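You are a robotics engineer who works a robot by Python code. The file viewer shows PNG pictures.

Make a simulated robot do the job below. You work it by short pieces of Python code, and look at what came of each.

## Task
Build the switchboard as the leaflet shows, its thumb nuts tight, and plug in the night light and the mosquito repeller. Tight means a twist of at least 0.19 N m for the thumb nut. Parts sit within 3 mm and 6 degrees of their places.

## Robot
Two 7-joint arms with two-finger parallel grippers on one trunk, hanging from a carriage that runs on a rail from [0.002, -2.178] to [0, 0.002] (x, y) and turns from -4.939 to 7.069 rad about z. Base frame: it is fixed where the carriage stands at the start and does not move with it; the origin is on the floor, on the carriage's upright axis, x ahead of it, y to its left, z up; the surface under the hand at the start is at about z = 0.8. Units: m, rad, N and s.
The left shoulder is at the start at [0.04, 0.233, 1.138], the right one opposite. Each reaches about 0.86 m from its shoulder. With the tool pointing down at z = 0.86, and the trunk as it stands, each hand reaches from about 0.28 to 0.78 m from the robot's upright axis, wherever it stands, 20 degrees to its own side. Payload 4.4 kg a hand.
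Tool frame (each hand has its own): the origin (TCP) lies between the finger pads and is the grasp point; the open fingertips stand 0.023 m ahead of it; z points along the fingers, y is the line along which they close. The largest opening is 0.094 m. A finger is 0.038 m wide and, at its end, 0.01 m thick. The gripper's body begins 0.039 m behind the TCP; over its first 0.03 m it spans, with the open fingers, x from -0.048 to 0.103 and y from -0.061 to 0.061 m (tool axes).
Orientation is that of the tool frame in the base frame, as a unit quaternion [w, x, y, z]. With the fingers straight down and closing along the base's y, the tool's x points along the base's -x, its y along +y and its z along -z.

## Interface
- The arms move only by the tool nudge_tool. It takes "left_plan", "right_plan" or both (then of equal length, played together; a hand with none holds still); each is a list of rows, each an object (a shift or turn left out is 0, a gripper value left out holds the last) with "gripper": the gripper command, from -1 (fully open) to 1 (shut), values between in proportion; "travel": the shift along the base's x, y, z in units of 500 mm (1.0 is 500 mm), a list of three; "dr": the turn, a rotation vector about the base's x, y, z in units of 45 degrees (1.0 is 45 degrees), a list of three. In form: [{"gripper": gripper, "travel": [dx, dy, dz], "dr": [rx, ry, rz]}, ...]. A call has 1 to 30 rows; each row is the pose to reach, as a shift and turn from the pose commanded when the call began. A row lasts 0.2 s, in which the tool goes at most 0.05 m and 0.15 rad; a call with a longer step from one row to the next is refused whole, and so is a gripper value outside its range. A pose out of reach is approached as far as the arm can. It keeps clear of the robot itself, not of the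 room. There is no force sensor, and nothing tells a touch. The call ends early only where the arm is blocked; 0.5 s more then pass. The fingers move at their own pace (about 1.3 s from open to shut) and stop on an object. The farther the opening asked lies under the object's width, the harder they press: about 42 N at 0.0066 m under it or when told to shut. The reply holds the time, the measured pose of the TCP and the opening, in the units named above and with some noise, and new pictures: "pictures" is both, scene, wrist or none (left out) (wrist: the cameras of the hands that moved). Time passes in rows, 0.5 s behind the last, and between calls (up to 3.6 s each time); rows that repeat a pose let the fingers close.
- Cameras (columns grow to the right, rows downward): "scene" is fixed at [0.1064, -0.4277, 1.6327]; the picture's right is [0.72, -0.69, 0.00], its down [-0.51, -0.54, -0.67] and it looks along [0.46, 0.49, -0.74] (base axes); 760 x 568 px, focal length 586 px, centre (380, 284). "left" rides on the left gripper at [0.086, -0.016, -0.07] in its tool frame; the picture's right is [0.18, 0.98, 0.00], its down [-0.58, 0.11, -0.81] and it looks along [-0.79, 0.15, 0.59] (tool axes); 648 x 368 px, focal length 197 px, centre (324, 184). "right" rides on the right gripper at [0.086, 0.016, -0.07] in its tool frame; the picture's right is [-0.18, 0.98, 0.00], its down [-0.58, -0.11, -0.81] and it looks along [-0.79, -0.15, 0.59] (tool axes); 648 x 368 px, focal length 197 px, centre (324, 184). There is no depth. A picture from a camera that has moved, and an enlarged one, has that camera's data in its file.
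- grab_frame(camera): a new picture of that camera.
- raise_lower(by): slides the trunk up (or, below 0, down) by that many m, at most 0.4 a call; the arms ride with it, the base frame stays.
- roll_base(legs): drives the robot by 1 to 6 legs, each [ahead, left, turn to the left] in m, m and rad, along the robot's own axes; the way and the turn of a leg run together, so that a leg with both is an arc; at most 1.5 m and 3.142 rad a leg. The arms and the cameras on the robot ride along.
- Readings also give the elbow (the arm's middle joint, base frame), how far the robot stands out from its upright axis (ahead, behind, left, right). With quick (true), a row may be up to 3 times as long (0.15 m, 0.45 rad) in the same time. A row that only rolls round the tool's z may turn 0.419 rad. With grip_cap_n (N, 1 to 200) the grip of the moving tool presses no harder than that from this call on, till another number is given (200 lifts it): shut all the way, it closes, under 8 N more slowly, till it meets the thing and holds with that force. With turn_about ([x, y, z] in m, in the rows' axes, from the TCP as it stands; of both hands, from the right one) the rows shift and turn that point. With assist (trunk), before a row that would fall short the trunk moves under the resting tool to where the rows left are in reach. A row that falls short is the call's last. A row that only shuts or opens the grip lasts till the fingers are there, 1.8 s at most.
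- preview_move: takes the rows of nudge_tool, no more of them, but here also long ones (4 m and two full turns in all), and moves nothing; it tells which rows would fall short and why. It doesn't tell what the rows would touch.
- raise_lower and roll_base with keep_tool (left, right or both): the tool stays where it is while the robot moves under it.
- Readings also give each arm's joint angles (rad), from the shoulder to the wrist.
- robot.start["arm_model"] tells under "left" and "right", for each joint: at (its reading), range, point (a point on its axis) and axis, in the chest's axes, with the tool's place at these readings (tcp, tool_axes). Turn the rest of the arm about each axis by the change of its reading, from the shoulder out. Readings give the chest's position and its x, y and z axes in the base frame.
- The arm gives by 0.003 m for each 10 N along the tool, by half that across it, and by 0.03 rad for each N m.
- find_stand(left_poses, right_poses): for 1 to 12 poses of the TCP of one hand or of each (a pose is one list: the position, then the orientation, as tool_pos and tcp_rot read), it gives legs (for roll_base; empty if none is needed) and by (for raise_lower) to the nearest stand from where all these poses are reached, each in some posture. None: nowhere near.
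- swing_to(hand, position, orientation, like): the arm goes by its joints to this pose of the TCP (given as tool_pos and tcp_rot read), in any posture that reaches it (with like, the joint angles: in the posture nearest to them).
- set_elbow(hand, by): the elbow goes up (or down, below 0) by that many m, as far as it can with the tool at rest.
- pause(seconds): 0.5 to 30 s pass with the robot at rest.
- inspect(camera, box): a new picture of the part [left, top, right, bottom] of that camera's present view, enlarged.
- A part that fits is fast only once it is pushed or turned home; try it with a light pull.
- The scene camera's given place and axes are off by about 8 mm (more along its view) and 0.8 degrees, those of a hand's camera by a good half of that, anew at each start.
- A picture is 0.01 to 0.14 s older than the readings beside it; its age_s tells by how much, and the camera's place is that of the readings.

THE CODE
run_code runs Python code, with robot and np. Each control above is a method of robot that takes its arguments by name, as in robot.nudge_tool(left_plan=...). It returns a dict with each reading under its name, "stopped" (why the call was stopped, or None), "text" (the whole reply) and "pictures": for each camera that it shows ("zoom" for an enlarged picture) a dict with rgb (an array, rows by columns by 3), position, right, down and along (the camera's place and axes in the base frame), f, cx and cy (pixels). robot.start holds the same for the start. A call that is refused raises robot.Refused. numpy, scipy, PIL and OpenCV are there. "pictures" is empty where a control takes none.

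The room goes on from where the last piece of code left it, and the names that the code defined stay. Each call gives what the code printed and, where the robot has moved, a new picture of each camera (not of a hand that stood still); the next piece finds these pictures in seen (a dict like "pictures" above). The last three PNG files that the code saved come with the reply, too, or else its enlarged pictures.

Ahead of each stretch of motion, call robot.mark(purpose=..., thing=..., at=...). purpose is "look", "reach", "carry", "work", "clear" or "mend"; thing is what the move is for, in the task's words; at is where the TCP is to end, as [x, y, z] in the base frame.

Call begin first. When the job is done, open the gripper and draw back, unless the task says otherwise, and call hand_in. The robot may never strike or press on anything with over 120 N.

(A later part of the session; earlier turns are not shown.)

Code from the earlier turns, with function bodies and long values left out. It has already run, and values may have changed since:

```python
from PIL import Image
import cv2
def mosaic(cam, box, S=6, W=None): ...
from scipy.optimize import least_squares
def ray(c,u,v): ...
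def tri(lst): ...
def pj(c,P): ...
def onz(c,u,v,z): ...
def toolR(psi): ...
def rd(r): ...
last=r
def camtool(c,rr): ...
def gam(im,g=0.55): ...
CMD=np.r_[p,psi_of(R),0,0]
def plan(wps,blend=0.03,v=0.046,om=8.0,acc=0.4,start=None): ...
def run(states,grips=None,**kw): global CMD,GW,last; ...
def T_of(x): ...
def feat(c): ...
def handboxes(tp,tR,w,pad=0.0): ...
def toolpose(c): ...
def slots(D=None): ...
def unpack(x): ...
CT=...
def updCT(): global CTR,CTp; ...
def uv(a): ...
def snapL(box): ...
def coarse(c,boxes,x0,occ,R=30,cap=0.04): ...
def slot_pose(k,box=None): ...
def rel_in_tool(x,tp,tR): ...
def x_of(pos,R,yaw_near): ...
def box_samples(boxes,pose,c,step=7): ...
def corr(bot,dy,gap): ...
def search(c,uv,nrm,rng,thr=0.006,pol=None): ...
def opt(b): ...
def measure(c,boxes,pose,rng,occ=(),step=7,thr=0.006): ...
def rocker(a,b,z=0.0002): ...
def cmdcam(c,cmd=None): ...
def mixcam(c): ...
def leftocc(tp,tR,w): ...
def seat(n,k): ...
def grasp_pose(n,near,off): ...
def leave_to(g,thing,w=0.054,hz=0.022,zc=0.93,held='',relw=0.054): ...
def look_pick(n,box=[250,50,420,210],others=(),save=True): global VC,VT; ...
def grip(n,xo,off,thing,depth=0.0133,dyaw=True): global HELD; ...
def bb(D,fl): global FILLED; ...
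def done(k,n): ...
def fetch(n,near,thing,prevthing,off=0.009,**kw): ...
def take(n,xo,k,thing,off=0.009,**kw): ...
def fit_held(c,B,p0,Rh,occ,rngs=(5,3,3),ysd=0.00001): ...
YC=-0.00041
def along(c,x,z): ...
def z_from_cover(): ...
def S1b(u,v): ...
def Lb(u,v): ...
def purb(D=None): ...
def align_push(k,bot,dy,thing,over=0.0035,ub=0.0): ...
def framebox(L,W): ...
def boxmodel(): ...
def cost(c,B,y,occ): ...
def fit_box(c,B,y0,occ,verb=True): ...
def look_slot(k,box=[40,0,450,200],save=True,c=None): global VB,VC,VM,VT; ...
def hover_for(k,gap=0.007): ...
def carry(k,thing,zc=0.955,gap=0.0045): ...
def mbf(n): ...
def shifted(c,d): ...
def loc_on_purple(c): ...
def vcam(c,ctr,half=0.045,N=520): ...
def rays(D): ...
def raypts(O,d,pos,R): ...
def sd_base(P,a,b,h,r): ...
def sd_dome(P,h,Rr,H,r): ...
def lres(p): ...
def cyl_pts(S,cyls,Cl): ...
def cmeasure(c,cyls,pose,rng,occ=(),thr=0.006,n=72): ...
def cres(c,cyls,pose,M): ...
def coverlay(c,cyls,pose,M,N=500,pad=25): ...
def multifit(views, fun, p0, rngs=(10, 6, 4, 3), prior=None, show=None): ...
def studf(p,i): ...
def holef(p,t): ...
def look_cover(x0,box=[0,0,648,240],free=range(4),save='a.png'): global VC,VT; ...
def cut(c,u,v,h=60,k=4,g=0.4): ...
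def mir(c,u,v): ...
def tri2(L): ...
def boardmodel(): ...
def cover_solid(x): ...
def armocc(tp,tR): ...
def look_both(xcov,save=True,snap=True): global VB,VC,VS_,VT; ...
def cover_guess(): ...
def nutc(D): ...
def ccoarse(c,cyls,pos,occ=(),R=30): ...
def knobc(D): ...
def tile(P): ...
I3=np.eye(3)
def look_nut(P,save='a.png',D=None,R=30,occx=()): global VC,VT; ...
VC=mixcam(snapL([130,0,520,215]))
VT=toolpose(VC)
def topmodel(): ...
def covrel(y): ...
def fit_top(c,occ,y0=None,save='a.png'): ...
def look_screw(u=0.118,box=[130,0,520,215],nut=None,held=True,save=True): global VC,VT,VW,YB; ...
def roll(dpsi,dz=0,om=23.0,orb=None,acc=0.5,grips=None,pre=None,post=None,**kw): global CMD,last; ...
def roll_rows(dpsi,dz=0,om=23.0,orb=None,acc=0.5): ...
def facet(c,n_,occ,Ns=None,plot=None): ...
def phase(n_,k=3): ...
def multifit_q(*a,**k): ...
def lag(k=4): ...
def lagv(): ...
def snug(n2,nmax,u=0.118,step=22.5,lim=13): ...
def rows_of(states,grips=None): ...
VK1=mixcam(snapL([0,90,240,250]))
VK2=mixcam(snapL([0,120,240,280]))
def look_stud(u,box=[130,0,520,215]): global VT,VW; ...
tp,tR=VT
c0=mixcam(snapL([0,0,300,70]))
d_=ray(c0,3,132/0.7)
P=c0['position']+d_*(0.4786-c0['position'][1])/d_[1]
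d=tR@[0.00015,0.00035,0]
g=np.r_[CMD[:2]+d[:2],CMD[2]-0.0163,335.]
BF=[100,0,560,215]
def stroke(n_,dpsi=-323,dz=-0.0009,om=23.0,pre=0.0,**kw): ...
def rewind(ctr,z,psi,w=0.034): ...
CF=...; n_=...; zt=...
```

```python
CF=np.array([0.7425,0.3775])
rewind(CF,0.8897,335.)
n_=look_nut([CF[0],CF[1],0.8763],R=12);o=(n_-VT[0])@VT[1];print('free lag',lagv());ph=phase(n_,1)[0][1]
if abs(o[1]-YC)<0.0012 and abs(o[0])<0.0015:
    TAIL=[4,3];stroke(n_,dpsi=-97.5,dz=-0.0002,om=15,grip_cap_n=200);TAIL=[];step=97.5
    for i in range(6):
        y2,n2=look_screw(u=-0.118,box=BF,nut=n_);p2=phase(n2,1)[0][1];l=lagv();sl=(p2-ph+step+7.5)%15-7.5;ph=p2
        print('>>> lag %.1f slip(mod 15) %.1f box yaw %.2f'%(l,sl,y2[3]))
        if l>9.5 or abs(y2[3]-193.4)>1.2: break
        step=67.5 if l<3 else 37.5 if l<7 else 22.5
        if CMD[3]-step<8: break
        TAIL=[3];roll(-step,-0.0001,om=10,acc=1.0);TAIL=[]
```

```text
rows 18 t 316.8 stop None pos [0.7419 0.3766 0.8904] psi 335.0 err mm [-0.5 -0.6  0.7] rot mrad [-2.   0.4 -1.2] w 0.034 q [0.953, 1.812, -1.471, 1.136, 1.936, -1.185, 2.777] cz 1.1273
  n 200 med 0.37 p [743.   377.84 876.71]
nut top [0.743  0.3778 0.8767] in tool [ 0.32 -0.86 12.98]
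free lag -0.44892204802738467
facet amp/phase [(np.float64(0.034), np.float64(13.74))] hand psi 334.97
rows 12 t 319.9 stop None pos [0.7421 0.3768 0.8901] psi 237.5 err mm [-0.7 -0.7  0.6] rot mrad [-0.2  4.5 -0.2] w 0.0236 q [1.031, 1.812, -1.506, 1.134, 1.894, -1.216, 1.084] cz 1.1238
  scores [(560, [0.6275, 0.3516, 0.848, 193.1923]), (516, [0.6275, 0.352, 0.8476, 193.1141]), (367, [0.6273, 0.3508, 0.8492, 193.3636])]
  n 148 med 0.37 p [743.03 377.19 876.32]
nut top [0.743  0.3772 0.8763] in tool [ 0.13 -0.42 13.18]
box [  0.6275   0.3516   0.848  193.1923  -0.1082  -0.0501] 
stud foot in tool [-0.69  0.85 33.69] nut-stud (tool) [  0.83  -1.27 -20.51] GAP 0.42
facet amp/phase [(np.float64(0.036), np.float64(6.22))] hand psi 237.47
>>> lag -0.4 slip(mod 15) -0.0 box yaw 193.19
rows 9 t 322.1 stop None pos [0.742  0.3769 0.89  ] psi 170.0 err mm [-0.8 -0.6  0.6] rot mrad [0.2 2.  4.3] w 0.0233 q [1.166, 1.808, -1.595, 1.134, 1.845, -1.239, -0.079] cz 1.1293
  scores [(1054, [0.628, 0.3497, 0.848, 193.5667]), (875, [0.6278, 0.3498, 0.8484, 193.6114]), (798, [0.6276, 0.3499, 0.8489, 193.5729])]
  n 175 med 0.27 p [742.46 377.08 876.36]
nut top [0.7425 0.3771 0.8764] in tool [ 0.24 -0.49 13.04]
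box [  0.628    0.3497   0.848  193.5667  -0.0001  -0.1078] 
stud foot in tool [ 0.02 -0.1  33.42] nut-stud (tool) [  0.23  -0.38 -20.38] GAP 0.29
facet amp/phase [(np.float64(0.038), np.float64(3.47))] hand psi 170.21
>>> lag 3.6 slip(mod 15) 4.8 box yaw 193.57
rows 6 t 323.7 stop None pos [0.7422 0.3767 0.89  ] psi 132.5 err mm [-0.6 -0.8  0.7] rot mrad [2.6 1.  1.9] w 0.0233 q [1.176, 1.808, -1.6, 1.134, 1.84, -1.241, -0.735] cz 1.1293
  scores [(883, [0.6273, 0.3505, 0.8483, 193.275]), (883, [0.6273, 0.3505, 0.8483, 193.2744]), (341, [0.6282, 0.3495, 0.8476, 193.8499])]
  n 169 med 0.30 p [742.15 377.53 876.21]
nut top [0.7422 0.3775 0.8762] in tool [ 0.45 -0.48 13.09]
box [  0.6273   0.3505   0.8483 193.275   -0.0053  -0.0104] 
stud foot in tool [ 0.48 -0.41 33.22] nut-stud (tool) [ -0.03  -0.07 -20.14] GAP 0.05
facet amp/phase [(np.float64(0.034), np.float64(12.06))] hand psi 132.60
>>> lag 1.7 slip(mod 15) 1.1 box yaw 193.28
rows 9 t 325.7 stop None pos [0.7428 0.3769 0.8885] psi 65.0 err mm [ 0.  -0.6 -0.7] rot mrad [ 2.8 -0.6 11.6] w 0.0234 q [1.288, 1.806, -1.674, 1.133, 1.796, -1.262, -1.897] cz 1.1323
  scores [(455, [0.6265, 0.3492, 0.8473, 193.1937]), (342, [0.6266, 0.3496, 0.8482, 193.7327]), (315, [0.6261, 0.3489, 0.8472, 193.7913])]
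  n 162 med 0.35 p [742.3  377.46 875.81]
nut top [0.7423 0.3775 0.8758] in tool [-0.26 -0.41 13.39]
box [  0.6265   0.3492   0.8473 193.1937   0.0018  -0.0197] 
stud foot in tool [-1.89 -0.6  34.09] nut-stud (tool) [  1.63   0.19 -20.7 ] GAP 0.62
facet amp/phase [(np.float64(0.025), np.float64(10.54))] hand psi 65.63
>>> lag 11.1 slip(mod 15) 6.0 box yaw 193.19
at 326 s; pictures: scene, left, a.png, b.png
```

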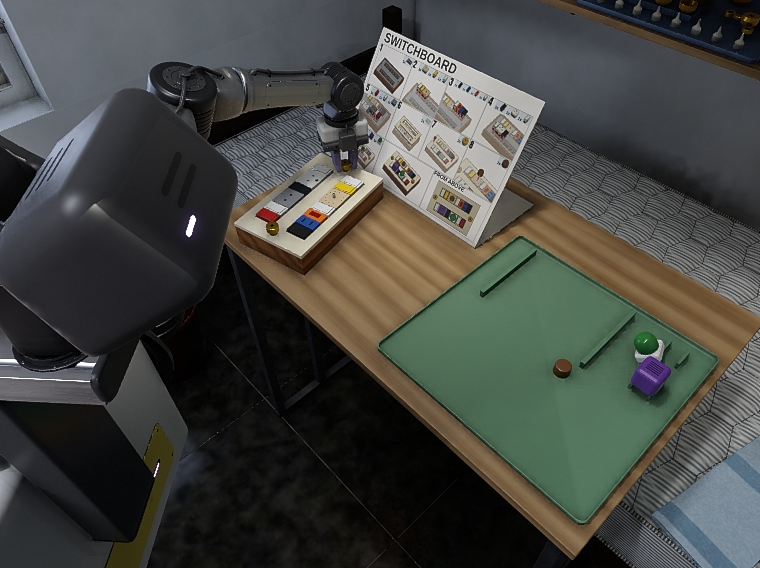

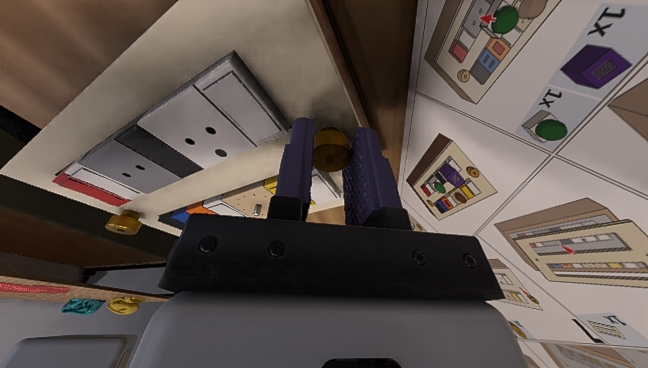

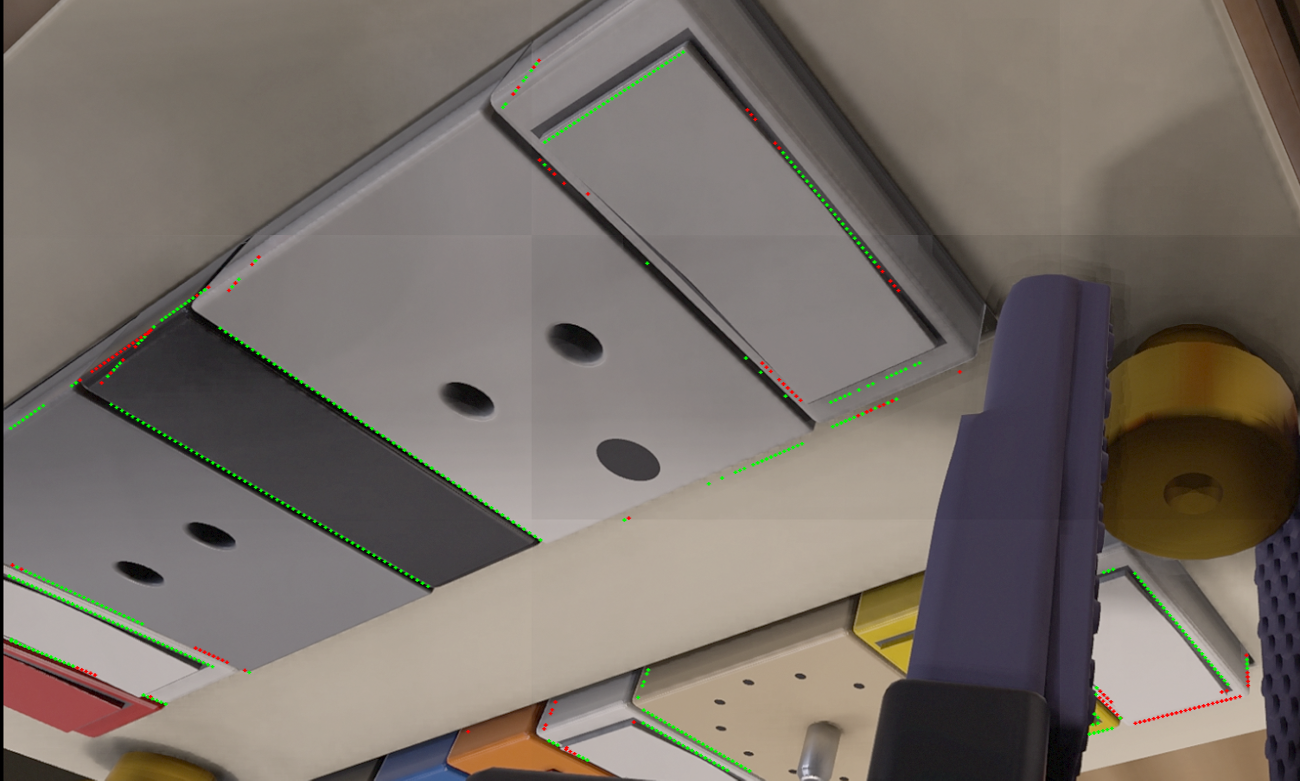

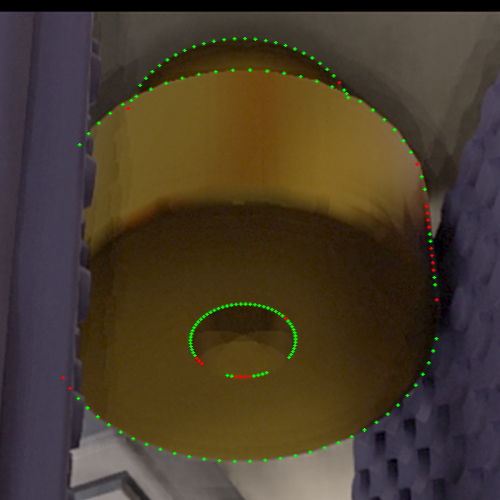

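```python
robot.mark(purpose='clear',thing='thumb nut',at=[float(CMD[0]),float(CMD[1]),0.925])
run([CMD.copy()],{0:0.040});print('lag after release',lagv());phase(n2,1)
def knobc(D): return [(D[0]*1e-3,-0.003,0,D[3]*1e-3,'t'),(D[1]*1e-3,-D[2]*1e-3,-D[2]*1e-3+0.003,0.0004,'b')]
KD=[13.2,14.3,18.5,1.2]
k1=ccoarse(VK1,knobc(KD),np.array([0.686,-0.232,0.8225]),R=40);k2=ccoarse(VK2,knobc(KD),np.array([0.686,-0.232,0.8225]),R=40);print(k1,k2)
pk=multifit([(VK1,(),0),(VK2,(),1)],lambda p,t:(knobc([p[0],p[1],p[2],1.2]),(np.r_[p[3+2*t:5+2*t]*1e-3,0.804+p[2]*1e-3],I3)),np.r_[KD[:3],k1[:2]*1e3,k2[:2]*1e3],rngs=(14,10,6,4,3),show='a.png')
for uv_ in ((968,420),(1040,440)): print('rail top corner',onz(VK1,*uv_,0.8195))
print(tri([(VK1,968,420),(VK2,900,368)]),tri([(VK1,1040,440),(VK2,978,390)]))
```

```text
rows 1 t 326.7 stop None pos [0.7428 0.3769 0.8885] err mm [ 0.  -0.6 -0.7] rot mrad [3.4 2.1 1.6] w 0.0404 q [1.288, 1.806, -1.674, 1.131, 1.796, -1.262, -1.908] cz 1.1323
lag after release 0.9387850850675282
facet amp/phase [(np.float64(0.032), np.float64(10.11))] hand psi 65.05
[ 0.6871 -0.2328  0.8217] [ 0.687  -0.2331  0.8215]
  n 141 med 0.19 p [  13.24   14.38   17.74  686.6  -232.73  686.15 -232.92]
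rail top corner [ 0.7149 -0.2543  0.8195]
rail top corner [ 0.7147 -0.2464  0.8195]
[ 0.7187 -0.2556  0.817 ] [ 0.7149 -0.2465  0.8194]
at 327 s; pictures: scene, left, a.png
```

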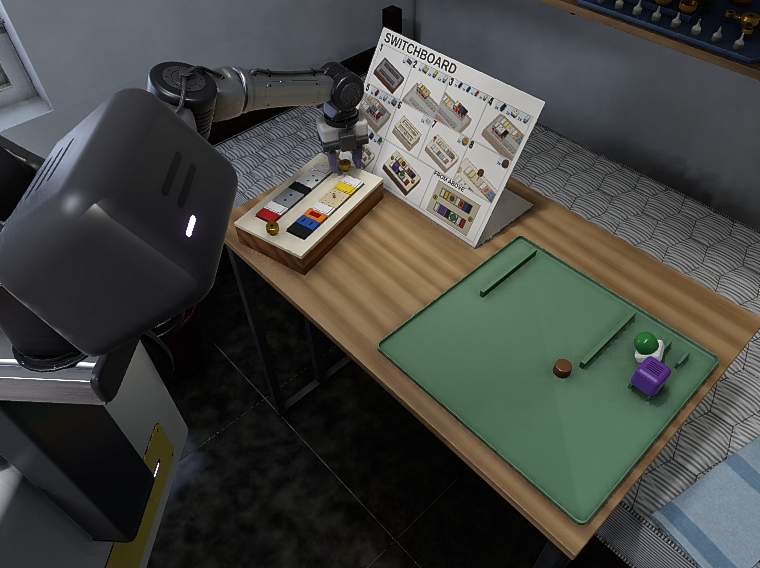

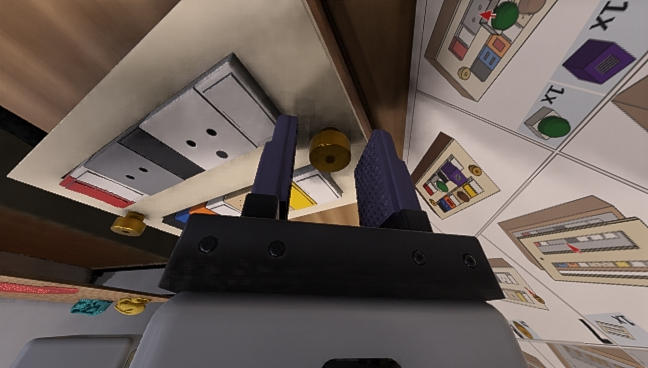

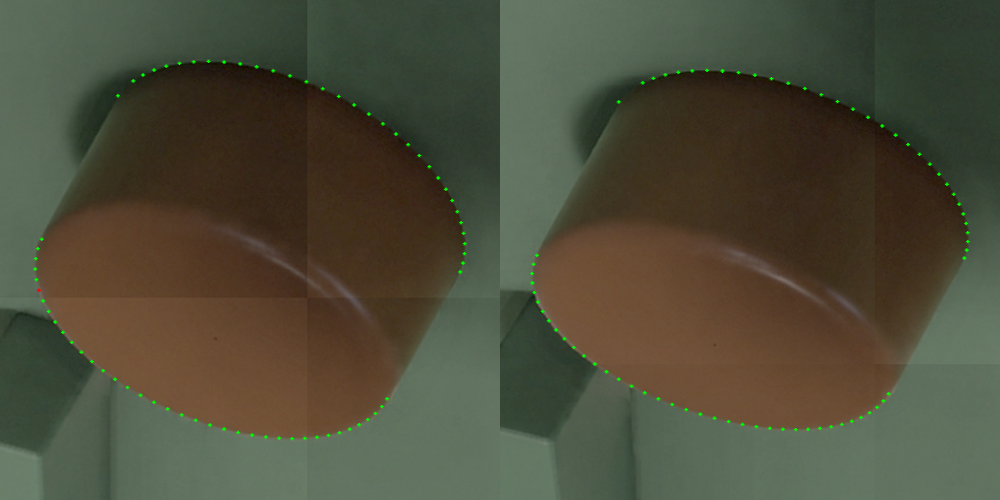

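```python
KD=[13.24,14.38,17.8,1.2]
def look_knob(P,save='a.png',R=30):
    global VC,VT
    VC=tile(np.array(P)-[0,0,0.008]);tp,tR=toolpose(VC);VT=(tp,tR);occ=handboxes(tp,tR,last['left_width'],-0.0005)
    p=ccoarse(VC,knobc(KD),np.array(P,float),occ,R=R)
    p=multifit([(VC,occ,0)],lambda p,t:(knobc(KD),(p*1e-3,I3)),p*1e3,rngs=(8,5,3,3),show=save)*1e-3
    print('knob top',p,'in tool',np.round((p-tp)@tR*1e3,2));return p
g=np.array([0.6864,-0.2326,0.8318,150.])
st=plan([[CMD[0],CMD[1],0.925,CMD[3]+6],[g[0],g[1],0.925,g[3]],[g[0],g[1],g[2]+0.022,g[3]]],blend=[0.025,0.05],om=8.4)
t=robot.preview_move(left_plan=rows_of(st))['text'];print(t)
if t.startswith('every'):
    robot.mark(purpose='reach',thing='regulator knob',at=[float(a) for a in g[:3]])
    run(st,{5:0.044})
    k1=look_knob([0.6864,-0.2328,0.8218],R=40)
    VK3=mixcam(snapL([60,60,400,260]));VK3T=toolpose(VK3);Image.fromarray(cv2.resize(gam(VK3['rgb'],0.5),None,fx=0.7,fy=0.7,interpolation=cv2.INTER_AREA)).save('b.png')
```

```text
every row is in reach
rows 18 t 330.7 stop None pos [ 0.6872 -0.2333  0.853 ] err mm [ 0.8 -0.7 -0.8] rot mrad [ 4.4  0.9 -0.3] w 0.0444 q [1.293, 0.84, -1.438, 1.314, 1.414, -1.456, 0.761] cz 1.1298
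  n 62 med 0.16 p [ 685.88 -232.6   823.44]
knob top [ 0.6859 -0.2326  0.8234] in tool [ 0.39 -0.34 30.36]
at 331 s; pictures: scene, left, a.png, b.png
```

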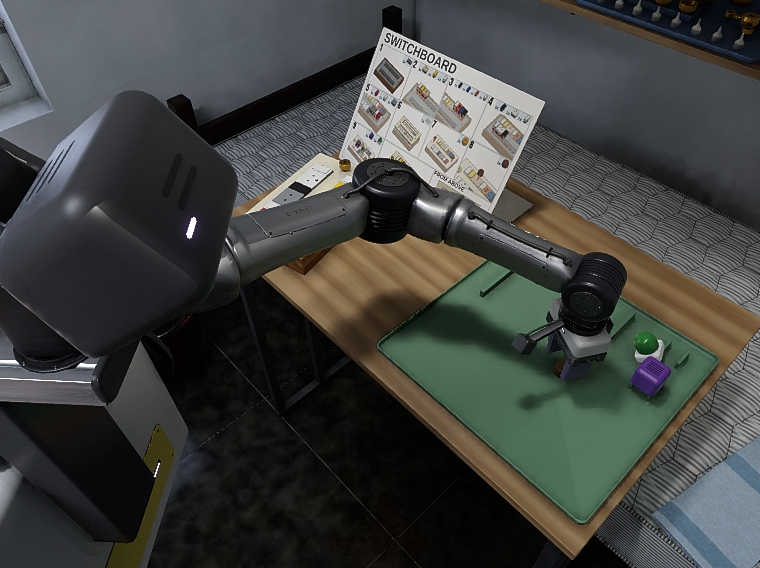

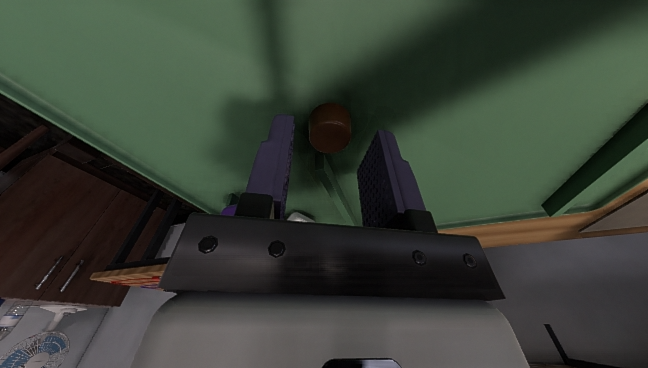

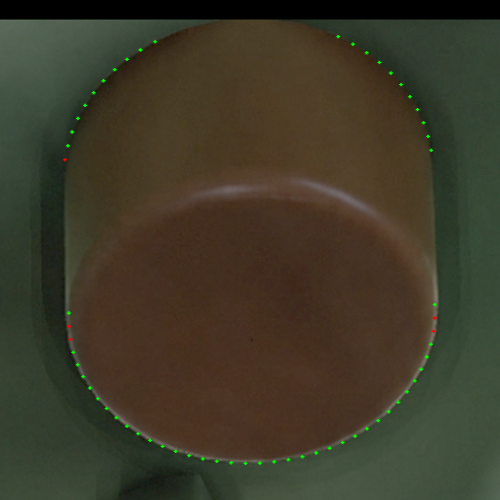

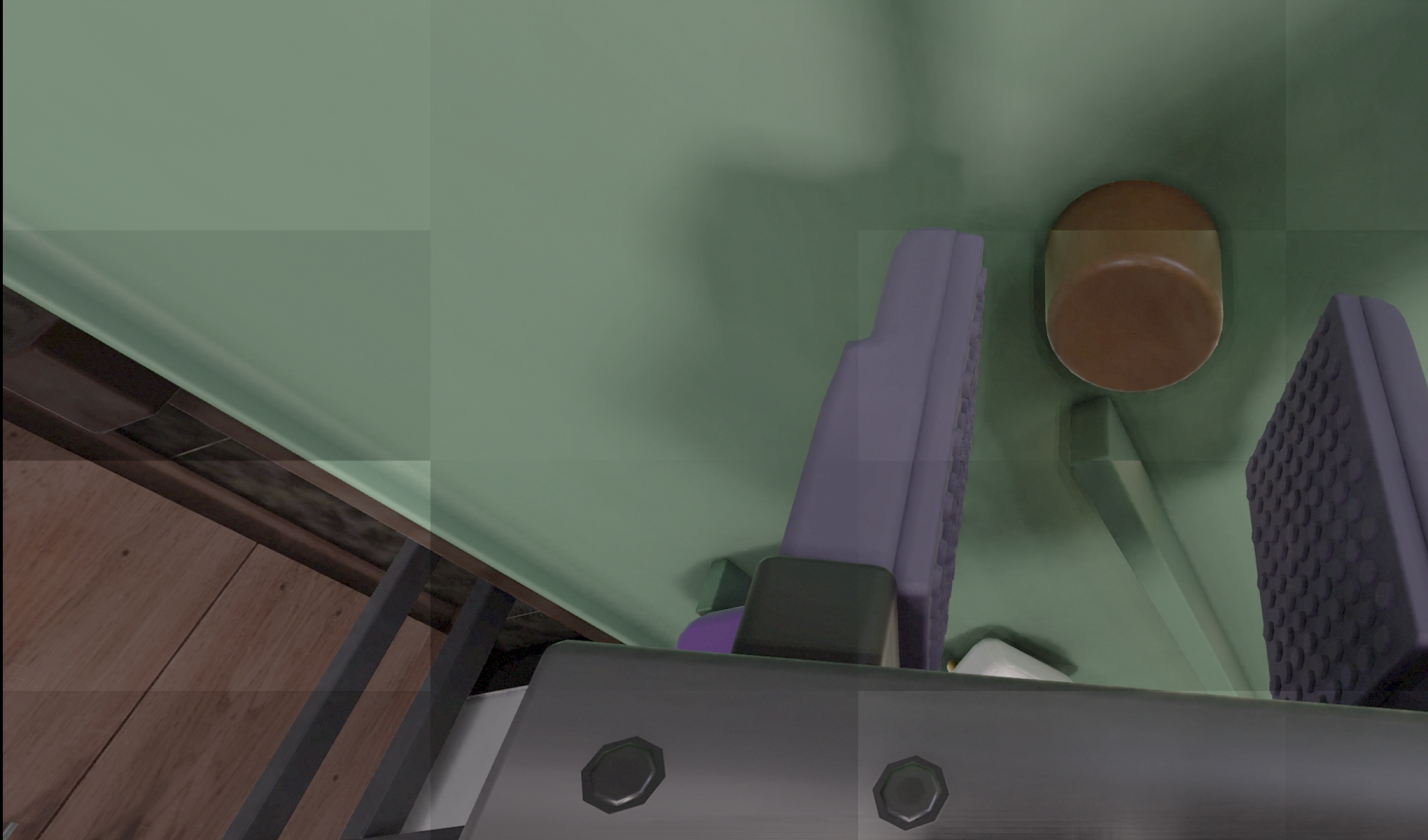

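```python
def tile5(P,S=5):
    c0=cmdcam(dict(f=197,cx=324,cy=184));u=pj(c0,np.array(P));w,h=int(648/S)-6,int(368/S)-6;l=int(u[0]-w/2);t=max(0,int(u[1]-h/2))
    c=mosaic('left',[l,t,l+w,t+h],S=S);feat(c);CT.append(camtool(c,last));return mixcam(c)
def look_knob(P,save='a.png',R=30):
    global VC,VT
    VC=tile5(np.array(P)-[0,0,0.009]);tp,tR=toolpose(VC);VT=(tp,tR);occ=handboxes(tp,tR,last['left_width'],-0.0005)
    p=ccoarse(VC,knobc(KD),np.array(P,float),occ,R=R)
    p=multifit([(VC,occ,0)],lambda p,t:(knobc(KD),(p*1e-3,I3)),p*1e3,rngs=(8,5,3,3),show=save)*1e-3
    print('knob top',p,'in tool',np.round((p-tp)@tR*1e3,2));return p
k1=look_knob(k1,save=None,R=10);VKa=(VC,handboxes(*VT,last['left_width'],-0.0005),0)
g=np.r_[CMD[:2],0.8325,150.]
robot.mark(purpose='reach',thing='regulator knob',at=[float(a) for a in g[:3]])
run(plan([g],v=0.02))
k2=look_knob(k1,R=15,save='b.png');VKb=(VC,handboxes(*VT,last['left_width'],-0.0005),1);o=(k2-VT[0])@VT[1]
if abs(o[0])<0.002 and abs(o[1]-YC)<0.002:
    run([CMD.copy()],{0:0.0})
    k3=look_knob(k2,R=12);KH=(k3-VT[0])@VT[1]
```

```text
n 72 med 0.15 p [ 685.83 -232.59  823.5 ]
knob top [ 0.6858 -0.2326  0.8235] in tool [ 0.43 -0.35 30.3 ]
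rows 4 t 331.8 stop None pos [ 0.686  -0.2326  0.8333] err mm [-0.4  0.   0.8] rot mrad [ 4.9  2.8 -0.3] w 0.0444 q [1.26, 0.829, -1.44, 1.293, 1.398, -1.422, 0.752] cz 1.1298
  n 71 med 0.10 p [ 686.02 -233.24  822.07]
knob top [ 0.686  -0.2332  0.8221] in tool [-0.04 -0.77 10.43]
rows 1 t 333.0 stop None pos [ 0.686  -0.2327  0.8333] err mm [-0.4 -0.1  0.8] rot mrad [ 4.4  0.9 -0.3] w 0.0269 q [1.26, 0.829, -1.44, 1.293, 1.398, -1.422, 0.752] cz 1.1298
  n 61 med 0.22 p [ 686.02 -233.12  822.2 ]
knob top [ 0.686  -0.2331  0.8222] in tool [ 0.03 -0.66 10.3 ]
at 333 s; pictures: scene, left, b.png, a.png
```

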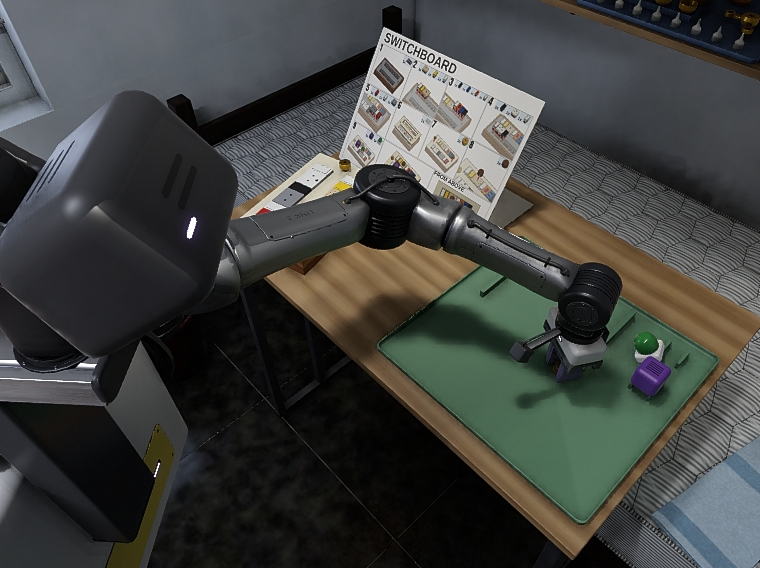

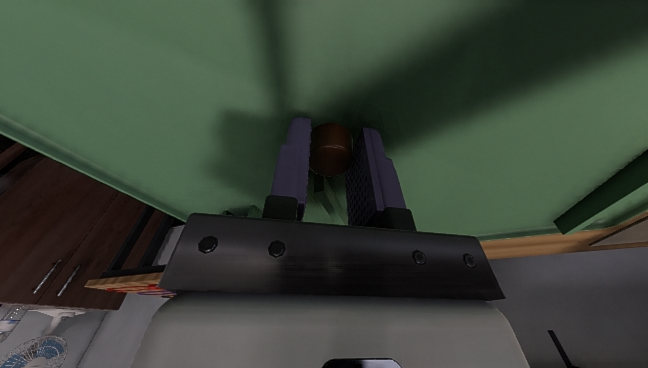

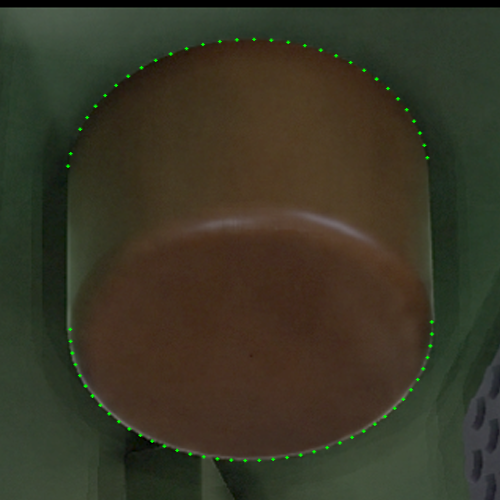

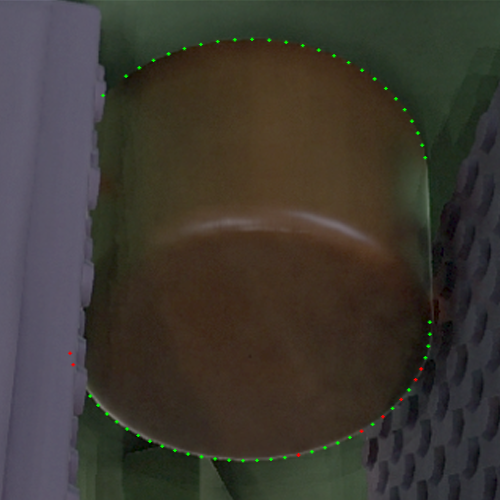

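```python
KD=[13.39,14.54,18.0,1.2];k3=look_knob(k2,R=6,save=None);KH=(k3-VT[0])@VT[1]
YB=np.array([0.6275,0.3502,0.8477,193.45,0,0]);pb,Rb=T_of(YB);SHF=pb+Rb@[-0.025,0.04,0.025];print(SHF,slots()[(1,2)])
tg=SHF-toolR(150.)@np.r_[KH[:2],0]
st=plan([[CMD[0],CMD[1],0.930,CMD[3]],[tg[0],tg[1],0.930,150],[tg[0],tg[1],0.9255,150]],blend=[0.06,0.03],om=8.4)
t=robot.preview_move(left_plan=rows_of(st))['text'];print(t)
if t.startswith('every'):
    robot.mark(purpose='carry',thing='regulator knob',at=[float(tg[0]),float(tg[1]),0.891])
    run(st)
    VW=mixcam(snapL([130,0,520,215]));VT=toolpose(VW);tp,tR=VT
    occ=handboxes(tp,tR,last['left_width'],0.0005)+[(tp,tR,[-0.015,-0.015,0.010],[0.014,0.015,0.030])]
    y_=fit_top(VW,occ,y0=YB);pb,Rb=T_of(y_);s_=pb+Rb@[-0.025,0.04,0.025];print(y_,'shaft in tool',(s_-tp)@tR*1e3)
    k4=look_knob(tp+tR@KH,R=6,save='b.png')
    c=tile(s_);Image.fromarray(cv2.resize(gam(c['rgb']),None,fx=2,fy=2,interpolation=cv2.INTER_CUBIC)).save('c.png')
```

```text
n 61 med 0.24 p [ 686.94 -233.4   821.31]
knob top [ 0.6869 -0.2334  0.8213] in tool [-0.9  -0.45 11.18]
[0.6611 0.3171 0.8727] (np.float64(-0.02500000000000001), np.float64(0.04), np.float64(0.0459))
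every row is in reach
rows 17 t 336.8 stop None pos [0.6599 0.3186 0.9259] err mm [-0.7  0.6  0.4] rot mrad [ 4.4  0.9 -0.3] w 0.0269 q [1.281, 2.028, -1.571, 1.651, 1.679, -1.307, -0.101] cz 1.1313
  scores [(718, [0.6274, 0.3502, 0.8478, 193.4614]), (718, [0.6274, 0.3502, 0.8478, 193.4613]), (675, [0.6274, 0.35, 0.8472, 193.6615])]
[  0.6274   0.3502   0.8478 193.4614  -0.0393   0.0073] shaft in tool [-0.9091 -0.5902 52.6793]
  n 65 med 0.18 p [661.51 317.19 913.84]
knob top [0.6615 0.3172 0.9138] in tool [-1.23 -0.23 11.65]
at 337 s; pictures: scene, left, a.png, b.png, c.png
```

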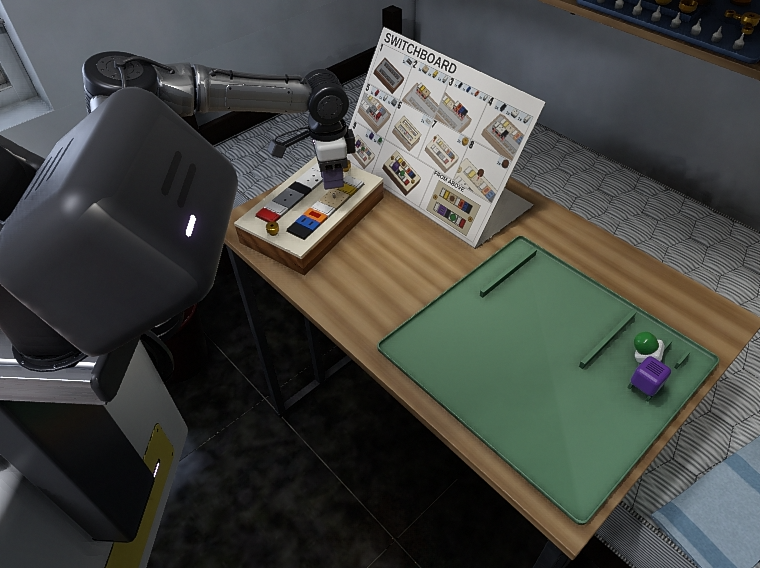

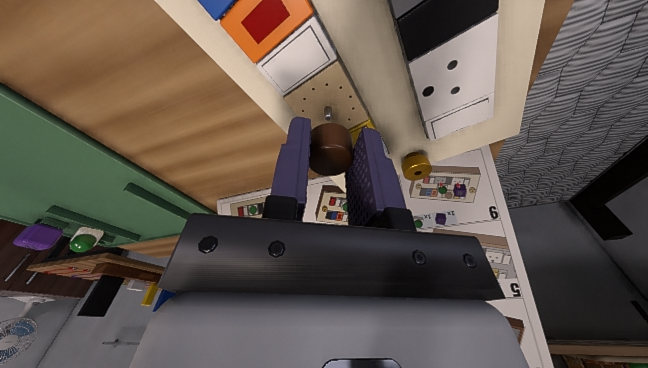

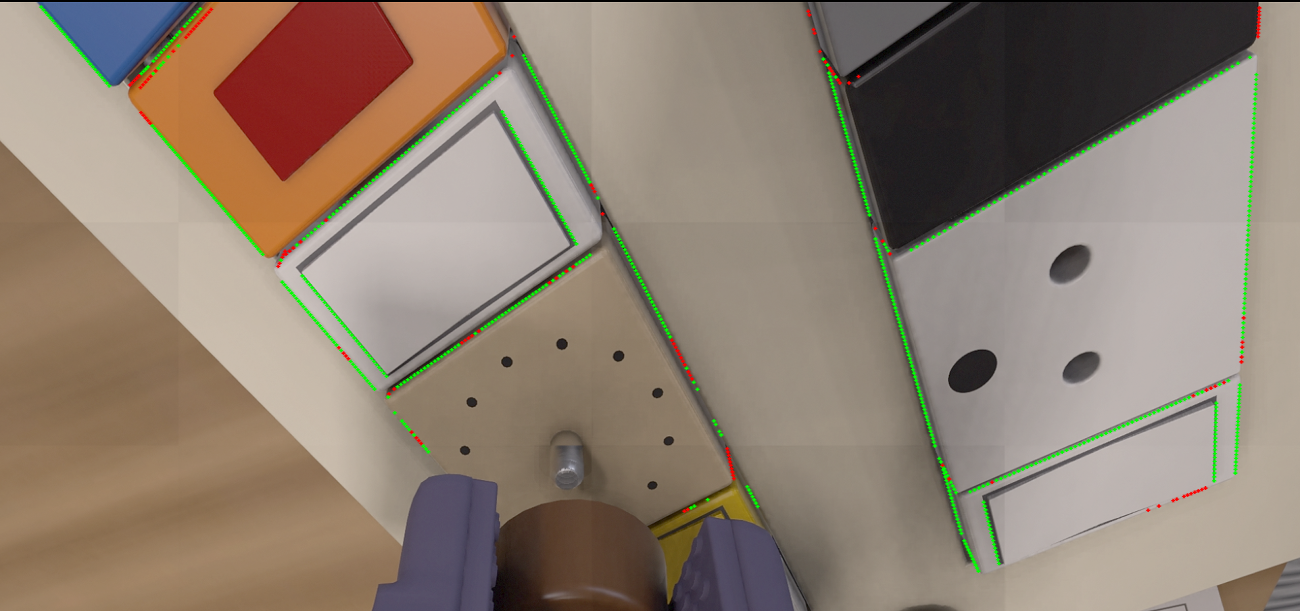

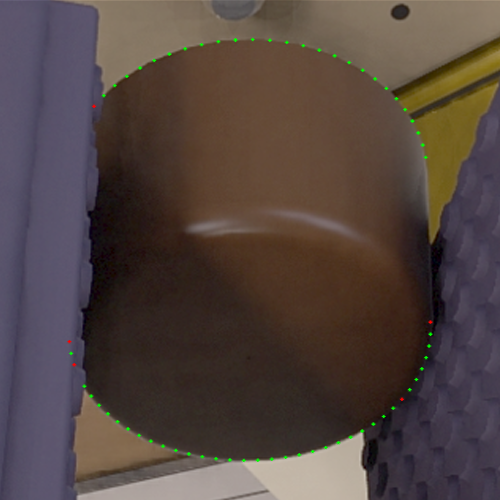

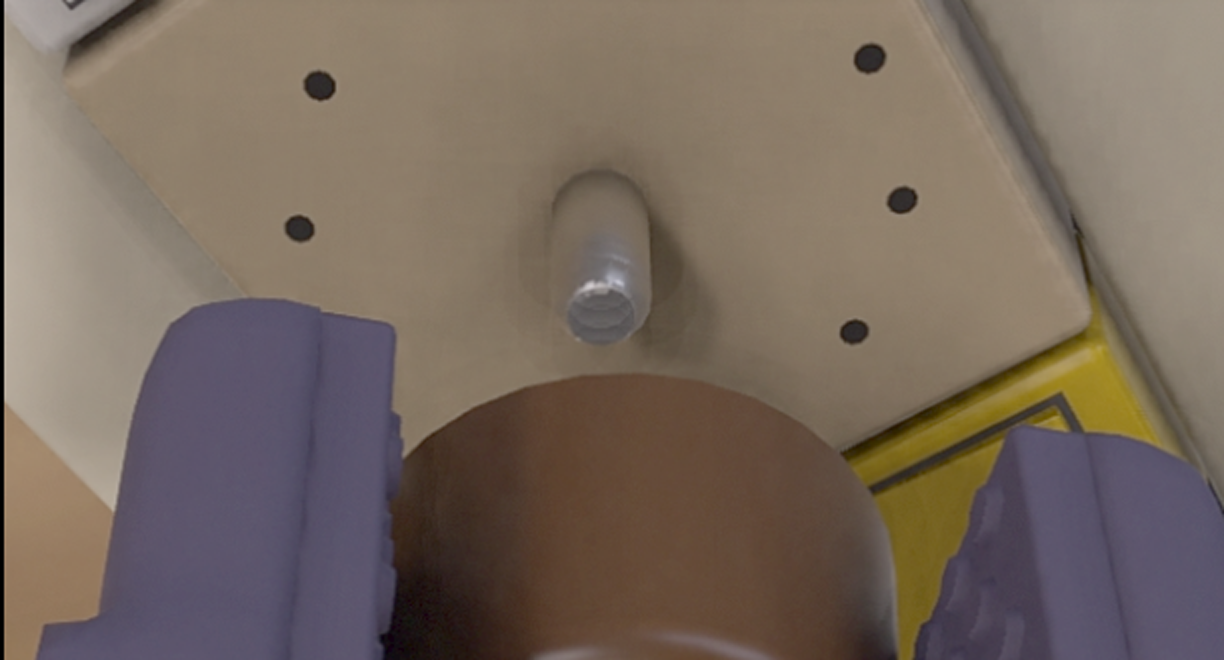

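```python
tp,tR=VT
D_=np.array([onz(c,u/2,v/2,y_[2]+0.014) for u,v in((320,86),(300,229),(870,59),(902,200),(854,332))])
s=least_squares(lambda p:np.hypot(*(D_[:,:2]*1e3-p[:2]).T)-p[2],[661,317,18]);print(s.x,s.fun,'dial centre in tool',(np.r_[s.x[:2]*1e-3,y_[2]+0.014]-tp)@tR*1e3)
tip=onz(c,601/2,316/2,y_[2]+0.025);print('tip in tool',(tip-tp)@tR*1e3)
o1=(np.r_[s.x[:2]*1e-3,y_[2]+0.014]-tp)@tR;o2=(s_-tp)@tR;KH=np.array([-0.00105,-0.00045,0.0114]);d=(0.5*(o1+o2)-KH)*[1,1,0];print(d*1e3)
if np.linalg.norm(d)<0.001:
    d=tR@d;zb=y_[2]+0.014+KH[2]+0.018;print('TCP z when seated',zb)
    g=np.r_[CMD[:2]+d[:2],zb+0.007,150.]
    robot.mark(purpose='carry',thing='regulator knob',at=[float(g[0]),float(g[1]),float(zb)])
    run(plan([[g[0],g[1],zb+0.016,150],g],v=0.012,blend=0.004))
    def look_k():
        global VW,VT
        VW=mixcam(snapL([130,0,520,215]));VT=toolpose(VW);tp,tR=VT
        occ=handboxes(tp,tR,last['left_width'],0.0005)+[(tp,tR,[-0.015,-0.015,0.008],[0.014,0.015,0.030])]
        y=fit_top(VW,occ,y0=YB);pb,Rb=T_of(y);s_=pb+Rb@[-0.025,0.04,0.014]
        k=look_knob(KP(),R=10,save='b.png');print(y,'knob-shaft (tool)',np.round((k-s_)@tR*1e3,2),'GAP %.2f'%((k[2]-s_[2])*1e3-18));return y,k
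    KP=lambda:CMD[:3]+toolR(CMD[3])@KH
    y_,k5=look_k()
```

```text
[660.4908 316.7624  18.5338] [ 0.0034 -0.0042  0.0064 -0.0153  0.0097] dial centre in tool [-0.6667 -1.2635 63.6962]
tip in tool [-0.1459 -1.3552 52.6969]
[ 0.2621 -0.4769  0.    ]
TCP z when seated 0.891198986373164
rows 5 t 338.3 stop None pos [0.6618 0.3174 0.8972] err mm [ 1.7 -0.3 -1. ] rot mrad [ 4.4  0.9 -0.3] w 0.0269 q [1.276, 2.007, -1.641, 1.641, 1.676, -1.229, -0.099] cz 1.1313
  scores [(663, [0.6275, 0.3502, 0.8479, 193.4227]), (638, [0.6273, 0.3501, 0.8481, 193.3273]), (617, [0.6277, 0.3498, 0.8471, 193.6975])]
  n 60 med 0.17 p [660.89 316.85 886.58]
knob top [0.6609 0.3169 0.8866] in tool [-1.14 -0.34 11.62]
[  0.6275   0.3502   0.8479 193.4227  -0.0716   0.0595] knob-shaft (tool) [  0.21  -0.26 -24.66] GAP 6.66
at 338 s; pictures: scene, left, a.png, b.png
```

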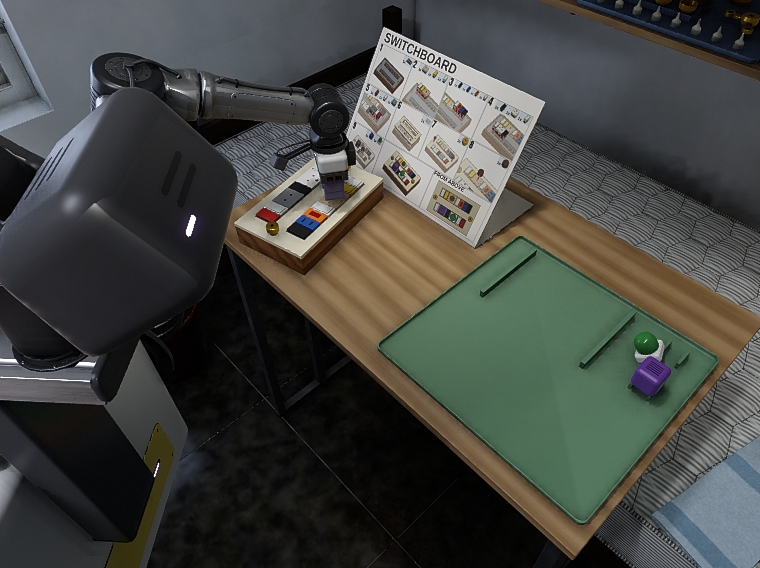

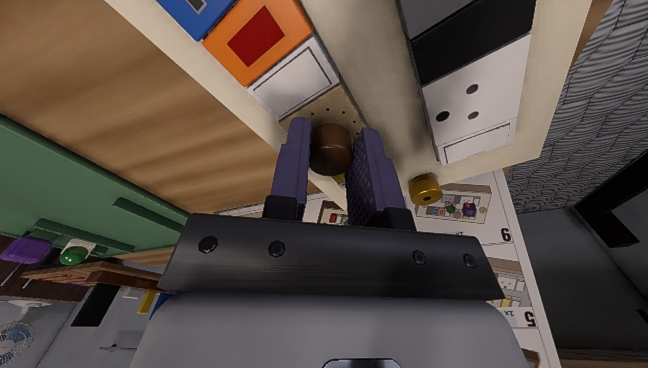

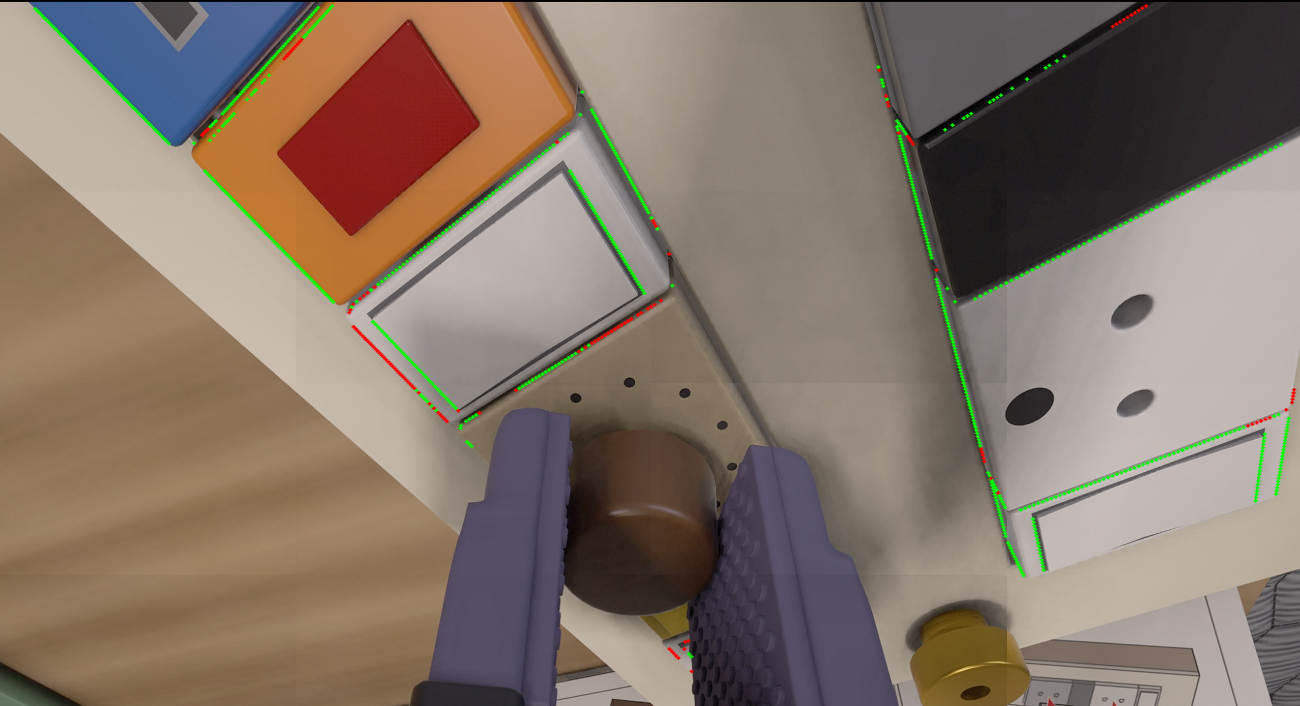

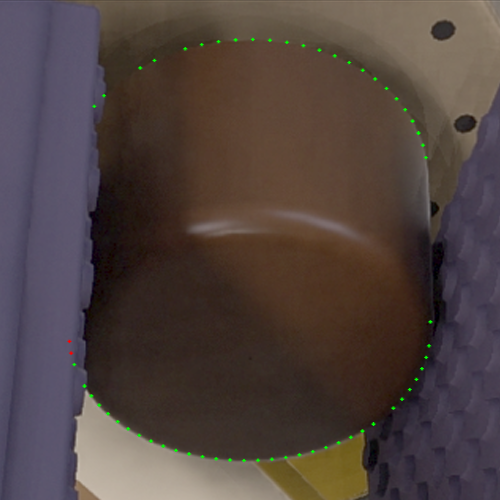

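```python
robot.mark(purpose='work',thing='regulator knob',at=[float(CMD[0]),float(CMD[1]),float(zb)])
run(plan([[CMD[0],CMD[1],zb-0.0038,150]],v=0.004))
y_,k5=look_k()
```

```text
rows 6 t 339.5 stop None pos [0.6609 0.3168 0.8922] err mm [ 0.8 -0.9  4.8] rot mrad [3.  3.3 1.6] w 0.0269 q [1.272, 2.0, -1.66, 1.639, 1.676, -1.208, -0.098] cz 1.1315
  scores [(275, [0.6269, 0.3498, 0.8475, 193.4064]), (272, [0.6274, 0.3496, 0.8462, 193.6844]), (260, [0.6265, 0.3497, 0.848, 193.2172])]
  n 64 med 0.23 p [661.16 316.8  875.48]
knob top [0.6612 0.3168 0.8755] in tool [-1.4  -0.25 11.92]
[  0.6269   0.3498   0.8475 193.4064   0.0189   0.0026] knob-shaft (tool) [ -0.51   0.44 -13.96] GAP -4.04
at 340 s; pictures: scene, left, a.png, b.png
```

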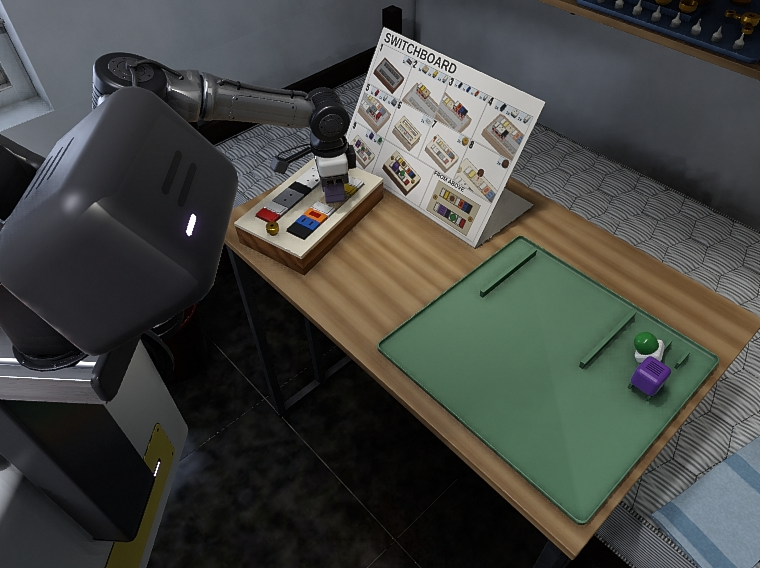

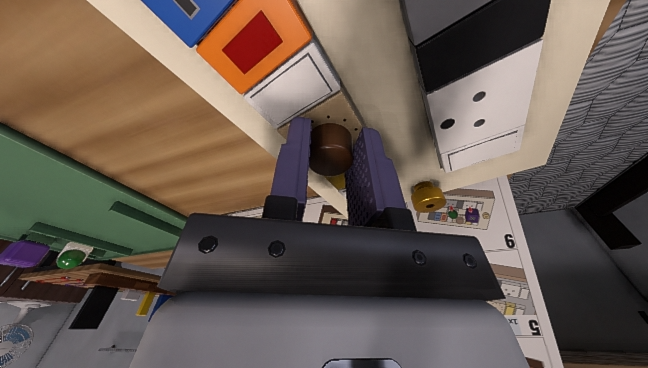

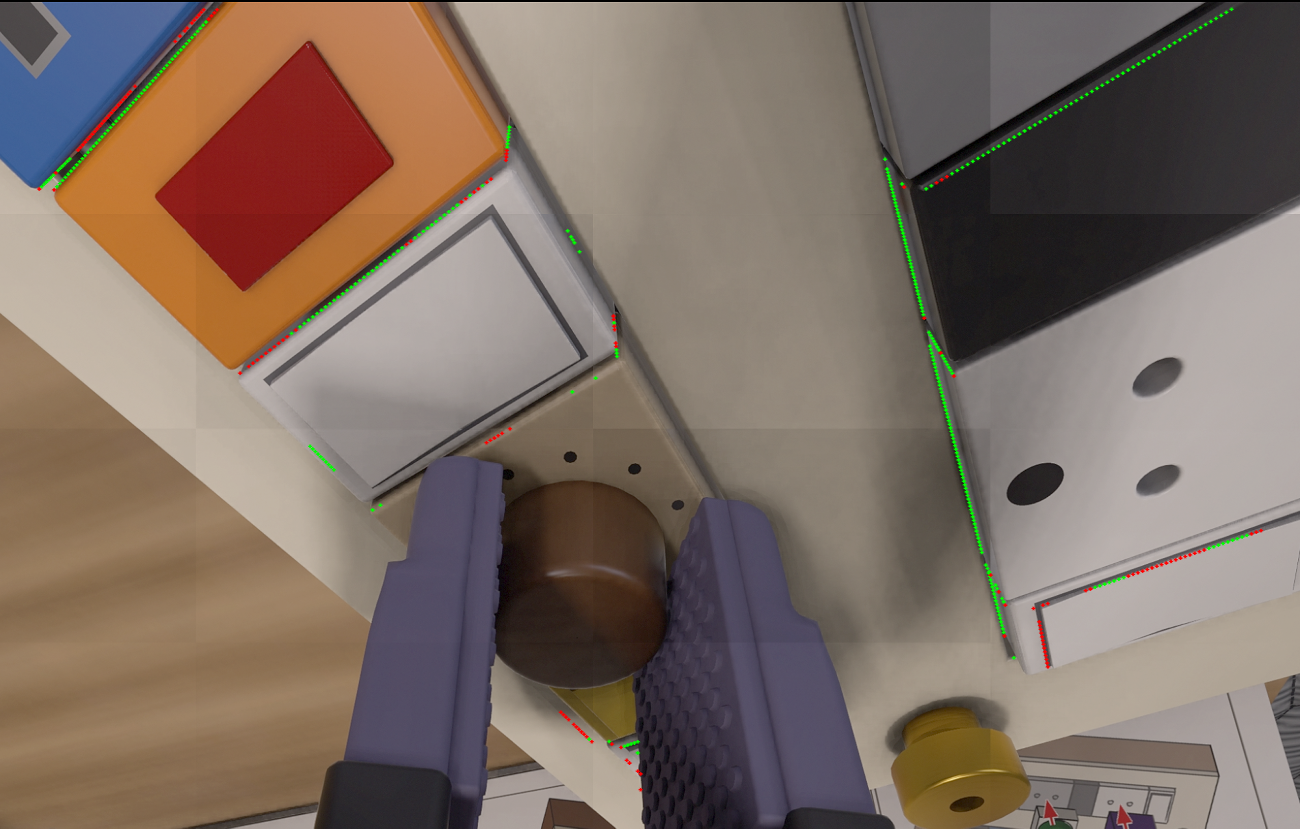

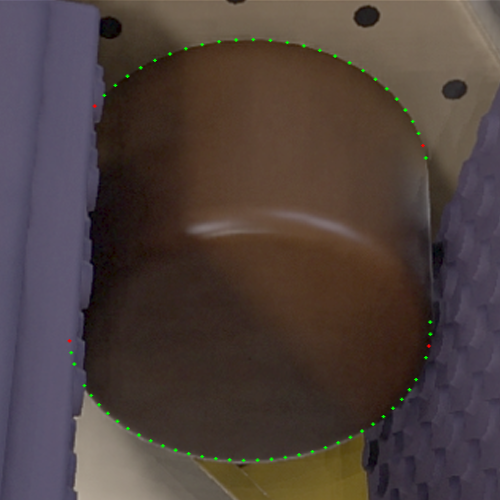

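```python
def look_k():
    global VW,VT
    VW=mixcam(snapL([130,0,520,215]));VT=toolpose(VW);tp,tR=VT;y0=YB.copy();y0[2]-=rd(last)[0][2]-CMD[2]
    occ=handboxes(tp,tR,last['left_width'],0.0005)+[(tp,tR,[-0.015,-0.015,0.008],[0.014,0.015,0.030])]
    y=fit_top(VW,occ,y0=y0);pb,Rb=T_of(y);s_=pb+Rb@[-0.025,0.04,0.014]
    k=look_knob(KP(),R=10,save='b.png');print(y,'knob-shaft (tool)',np.round((k-s_)@tR*1e3,2),'GAP %.2f'%((k[2]-s_[2])*1e3-18));return y,k
y_,k5=look_k()
```

```text
scores [(861, [0.6267, 0.3499, 0.8444, 193.6236]), (843, [0.6266, 0.35, 0.8445, 193.592]), (525, [0.6263, 0.3502, 0.8453, 193.2821])]
  n 65 med 0.24 p [661.16 316.8  875.48]
knob top [0.6612 0.3168 0.8755] in tool [-1.4  -0.24 11.91]
[  0.6267   0.3499   0.8444 193.6236  -0.0143   0.0322] knob-shaft (tool) [ -0.66   0.27 -17.07] GAP -0.93
at 340 s; pictures: a.png, b.png
```

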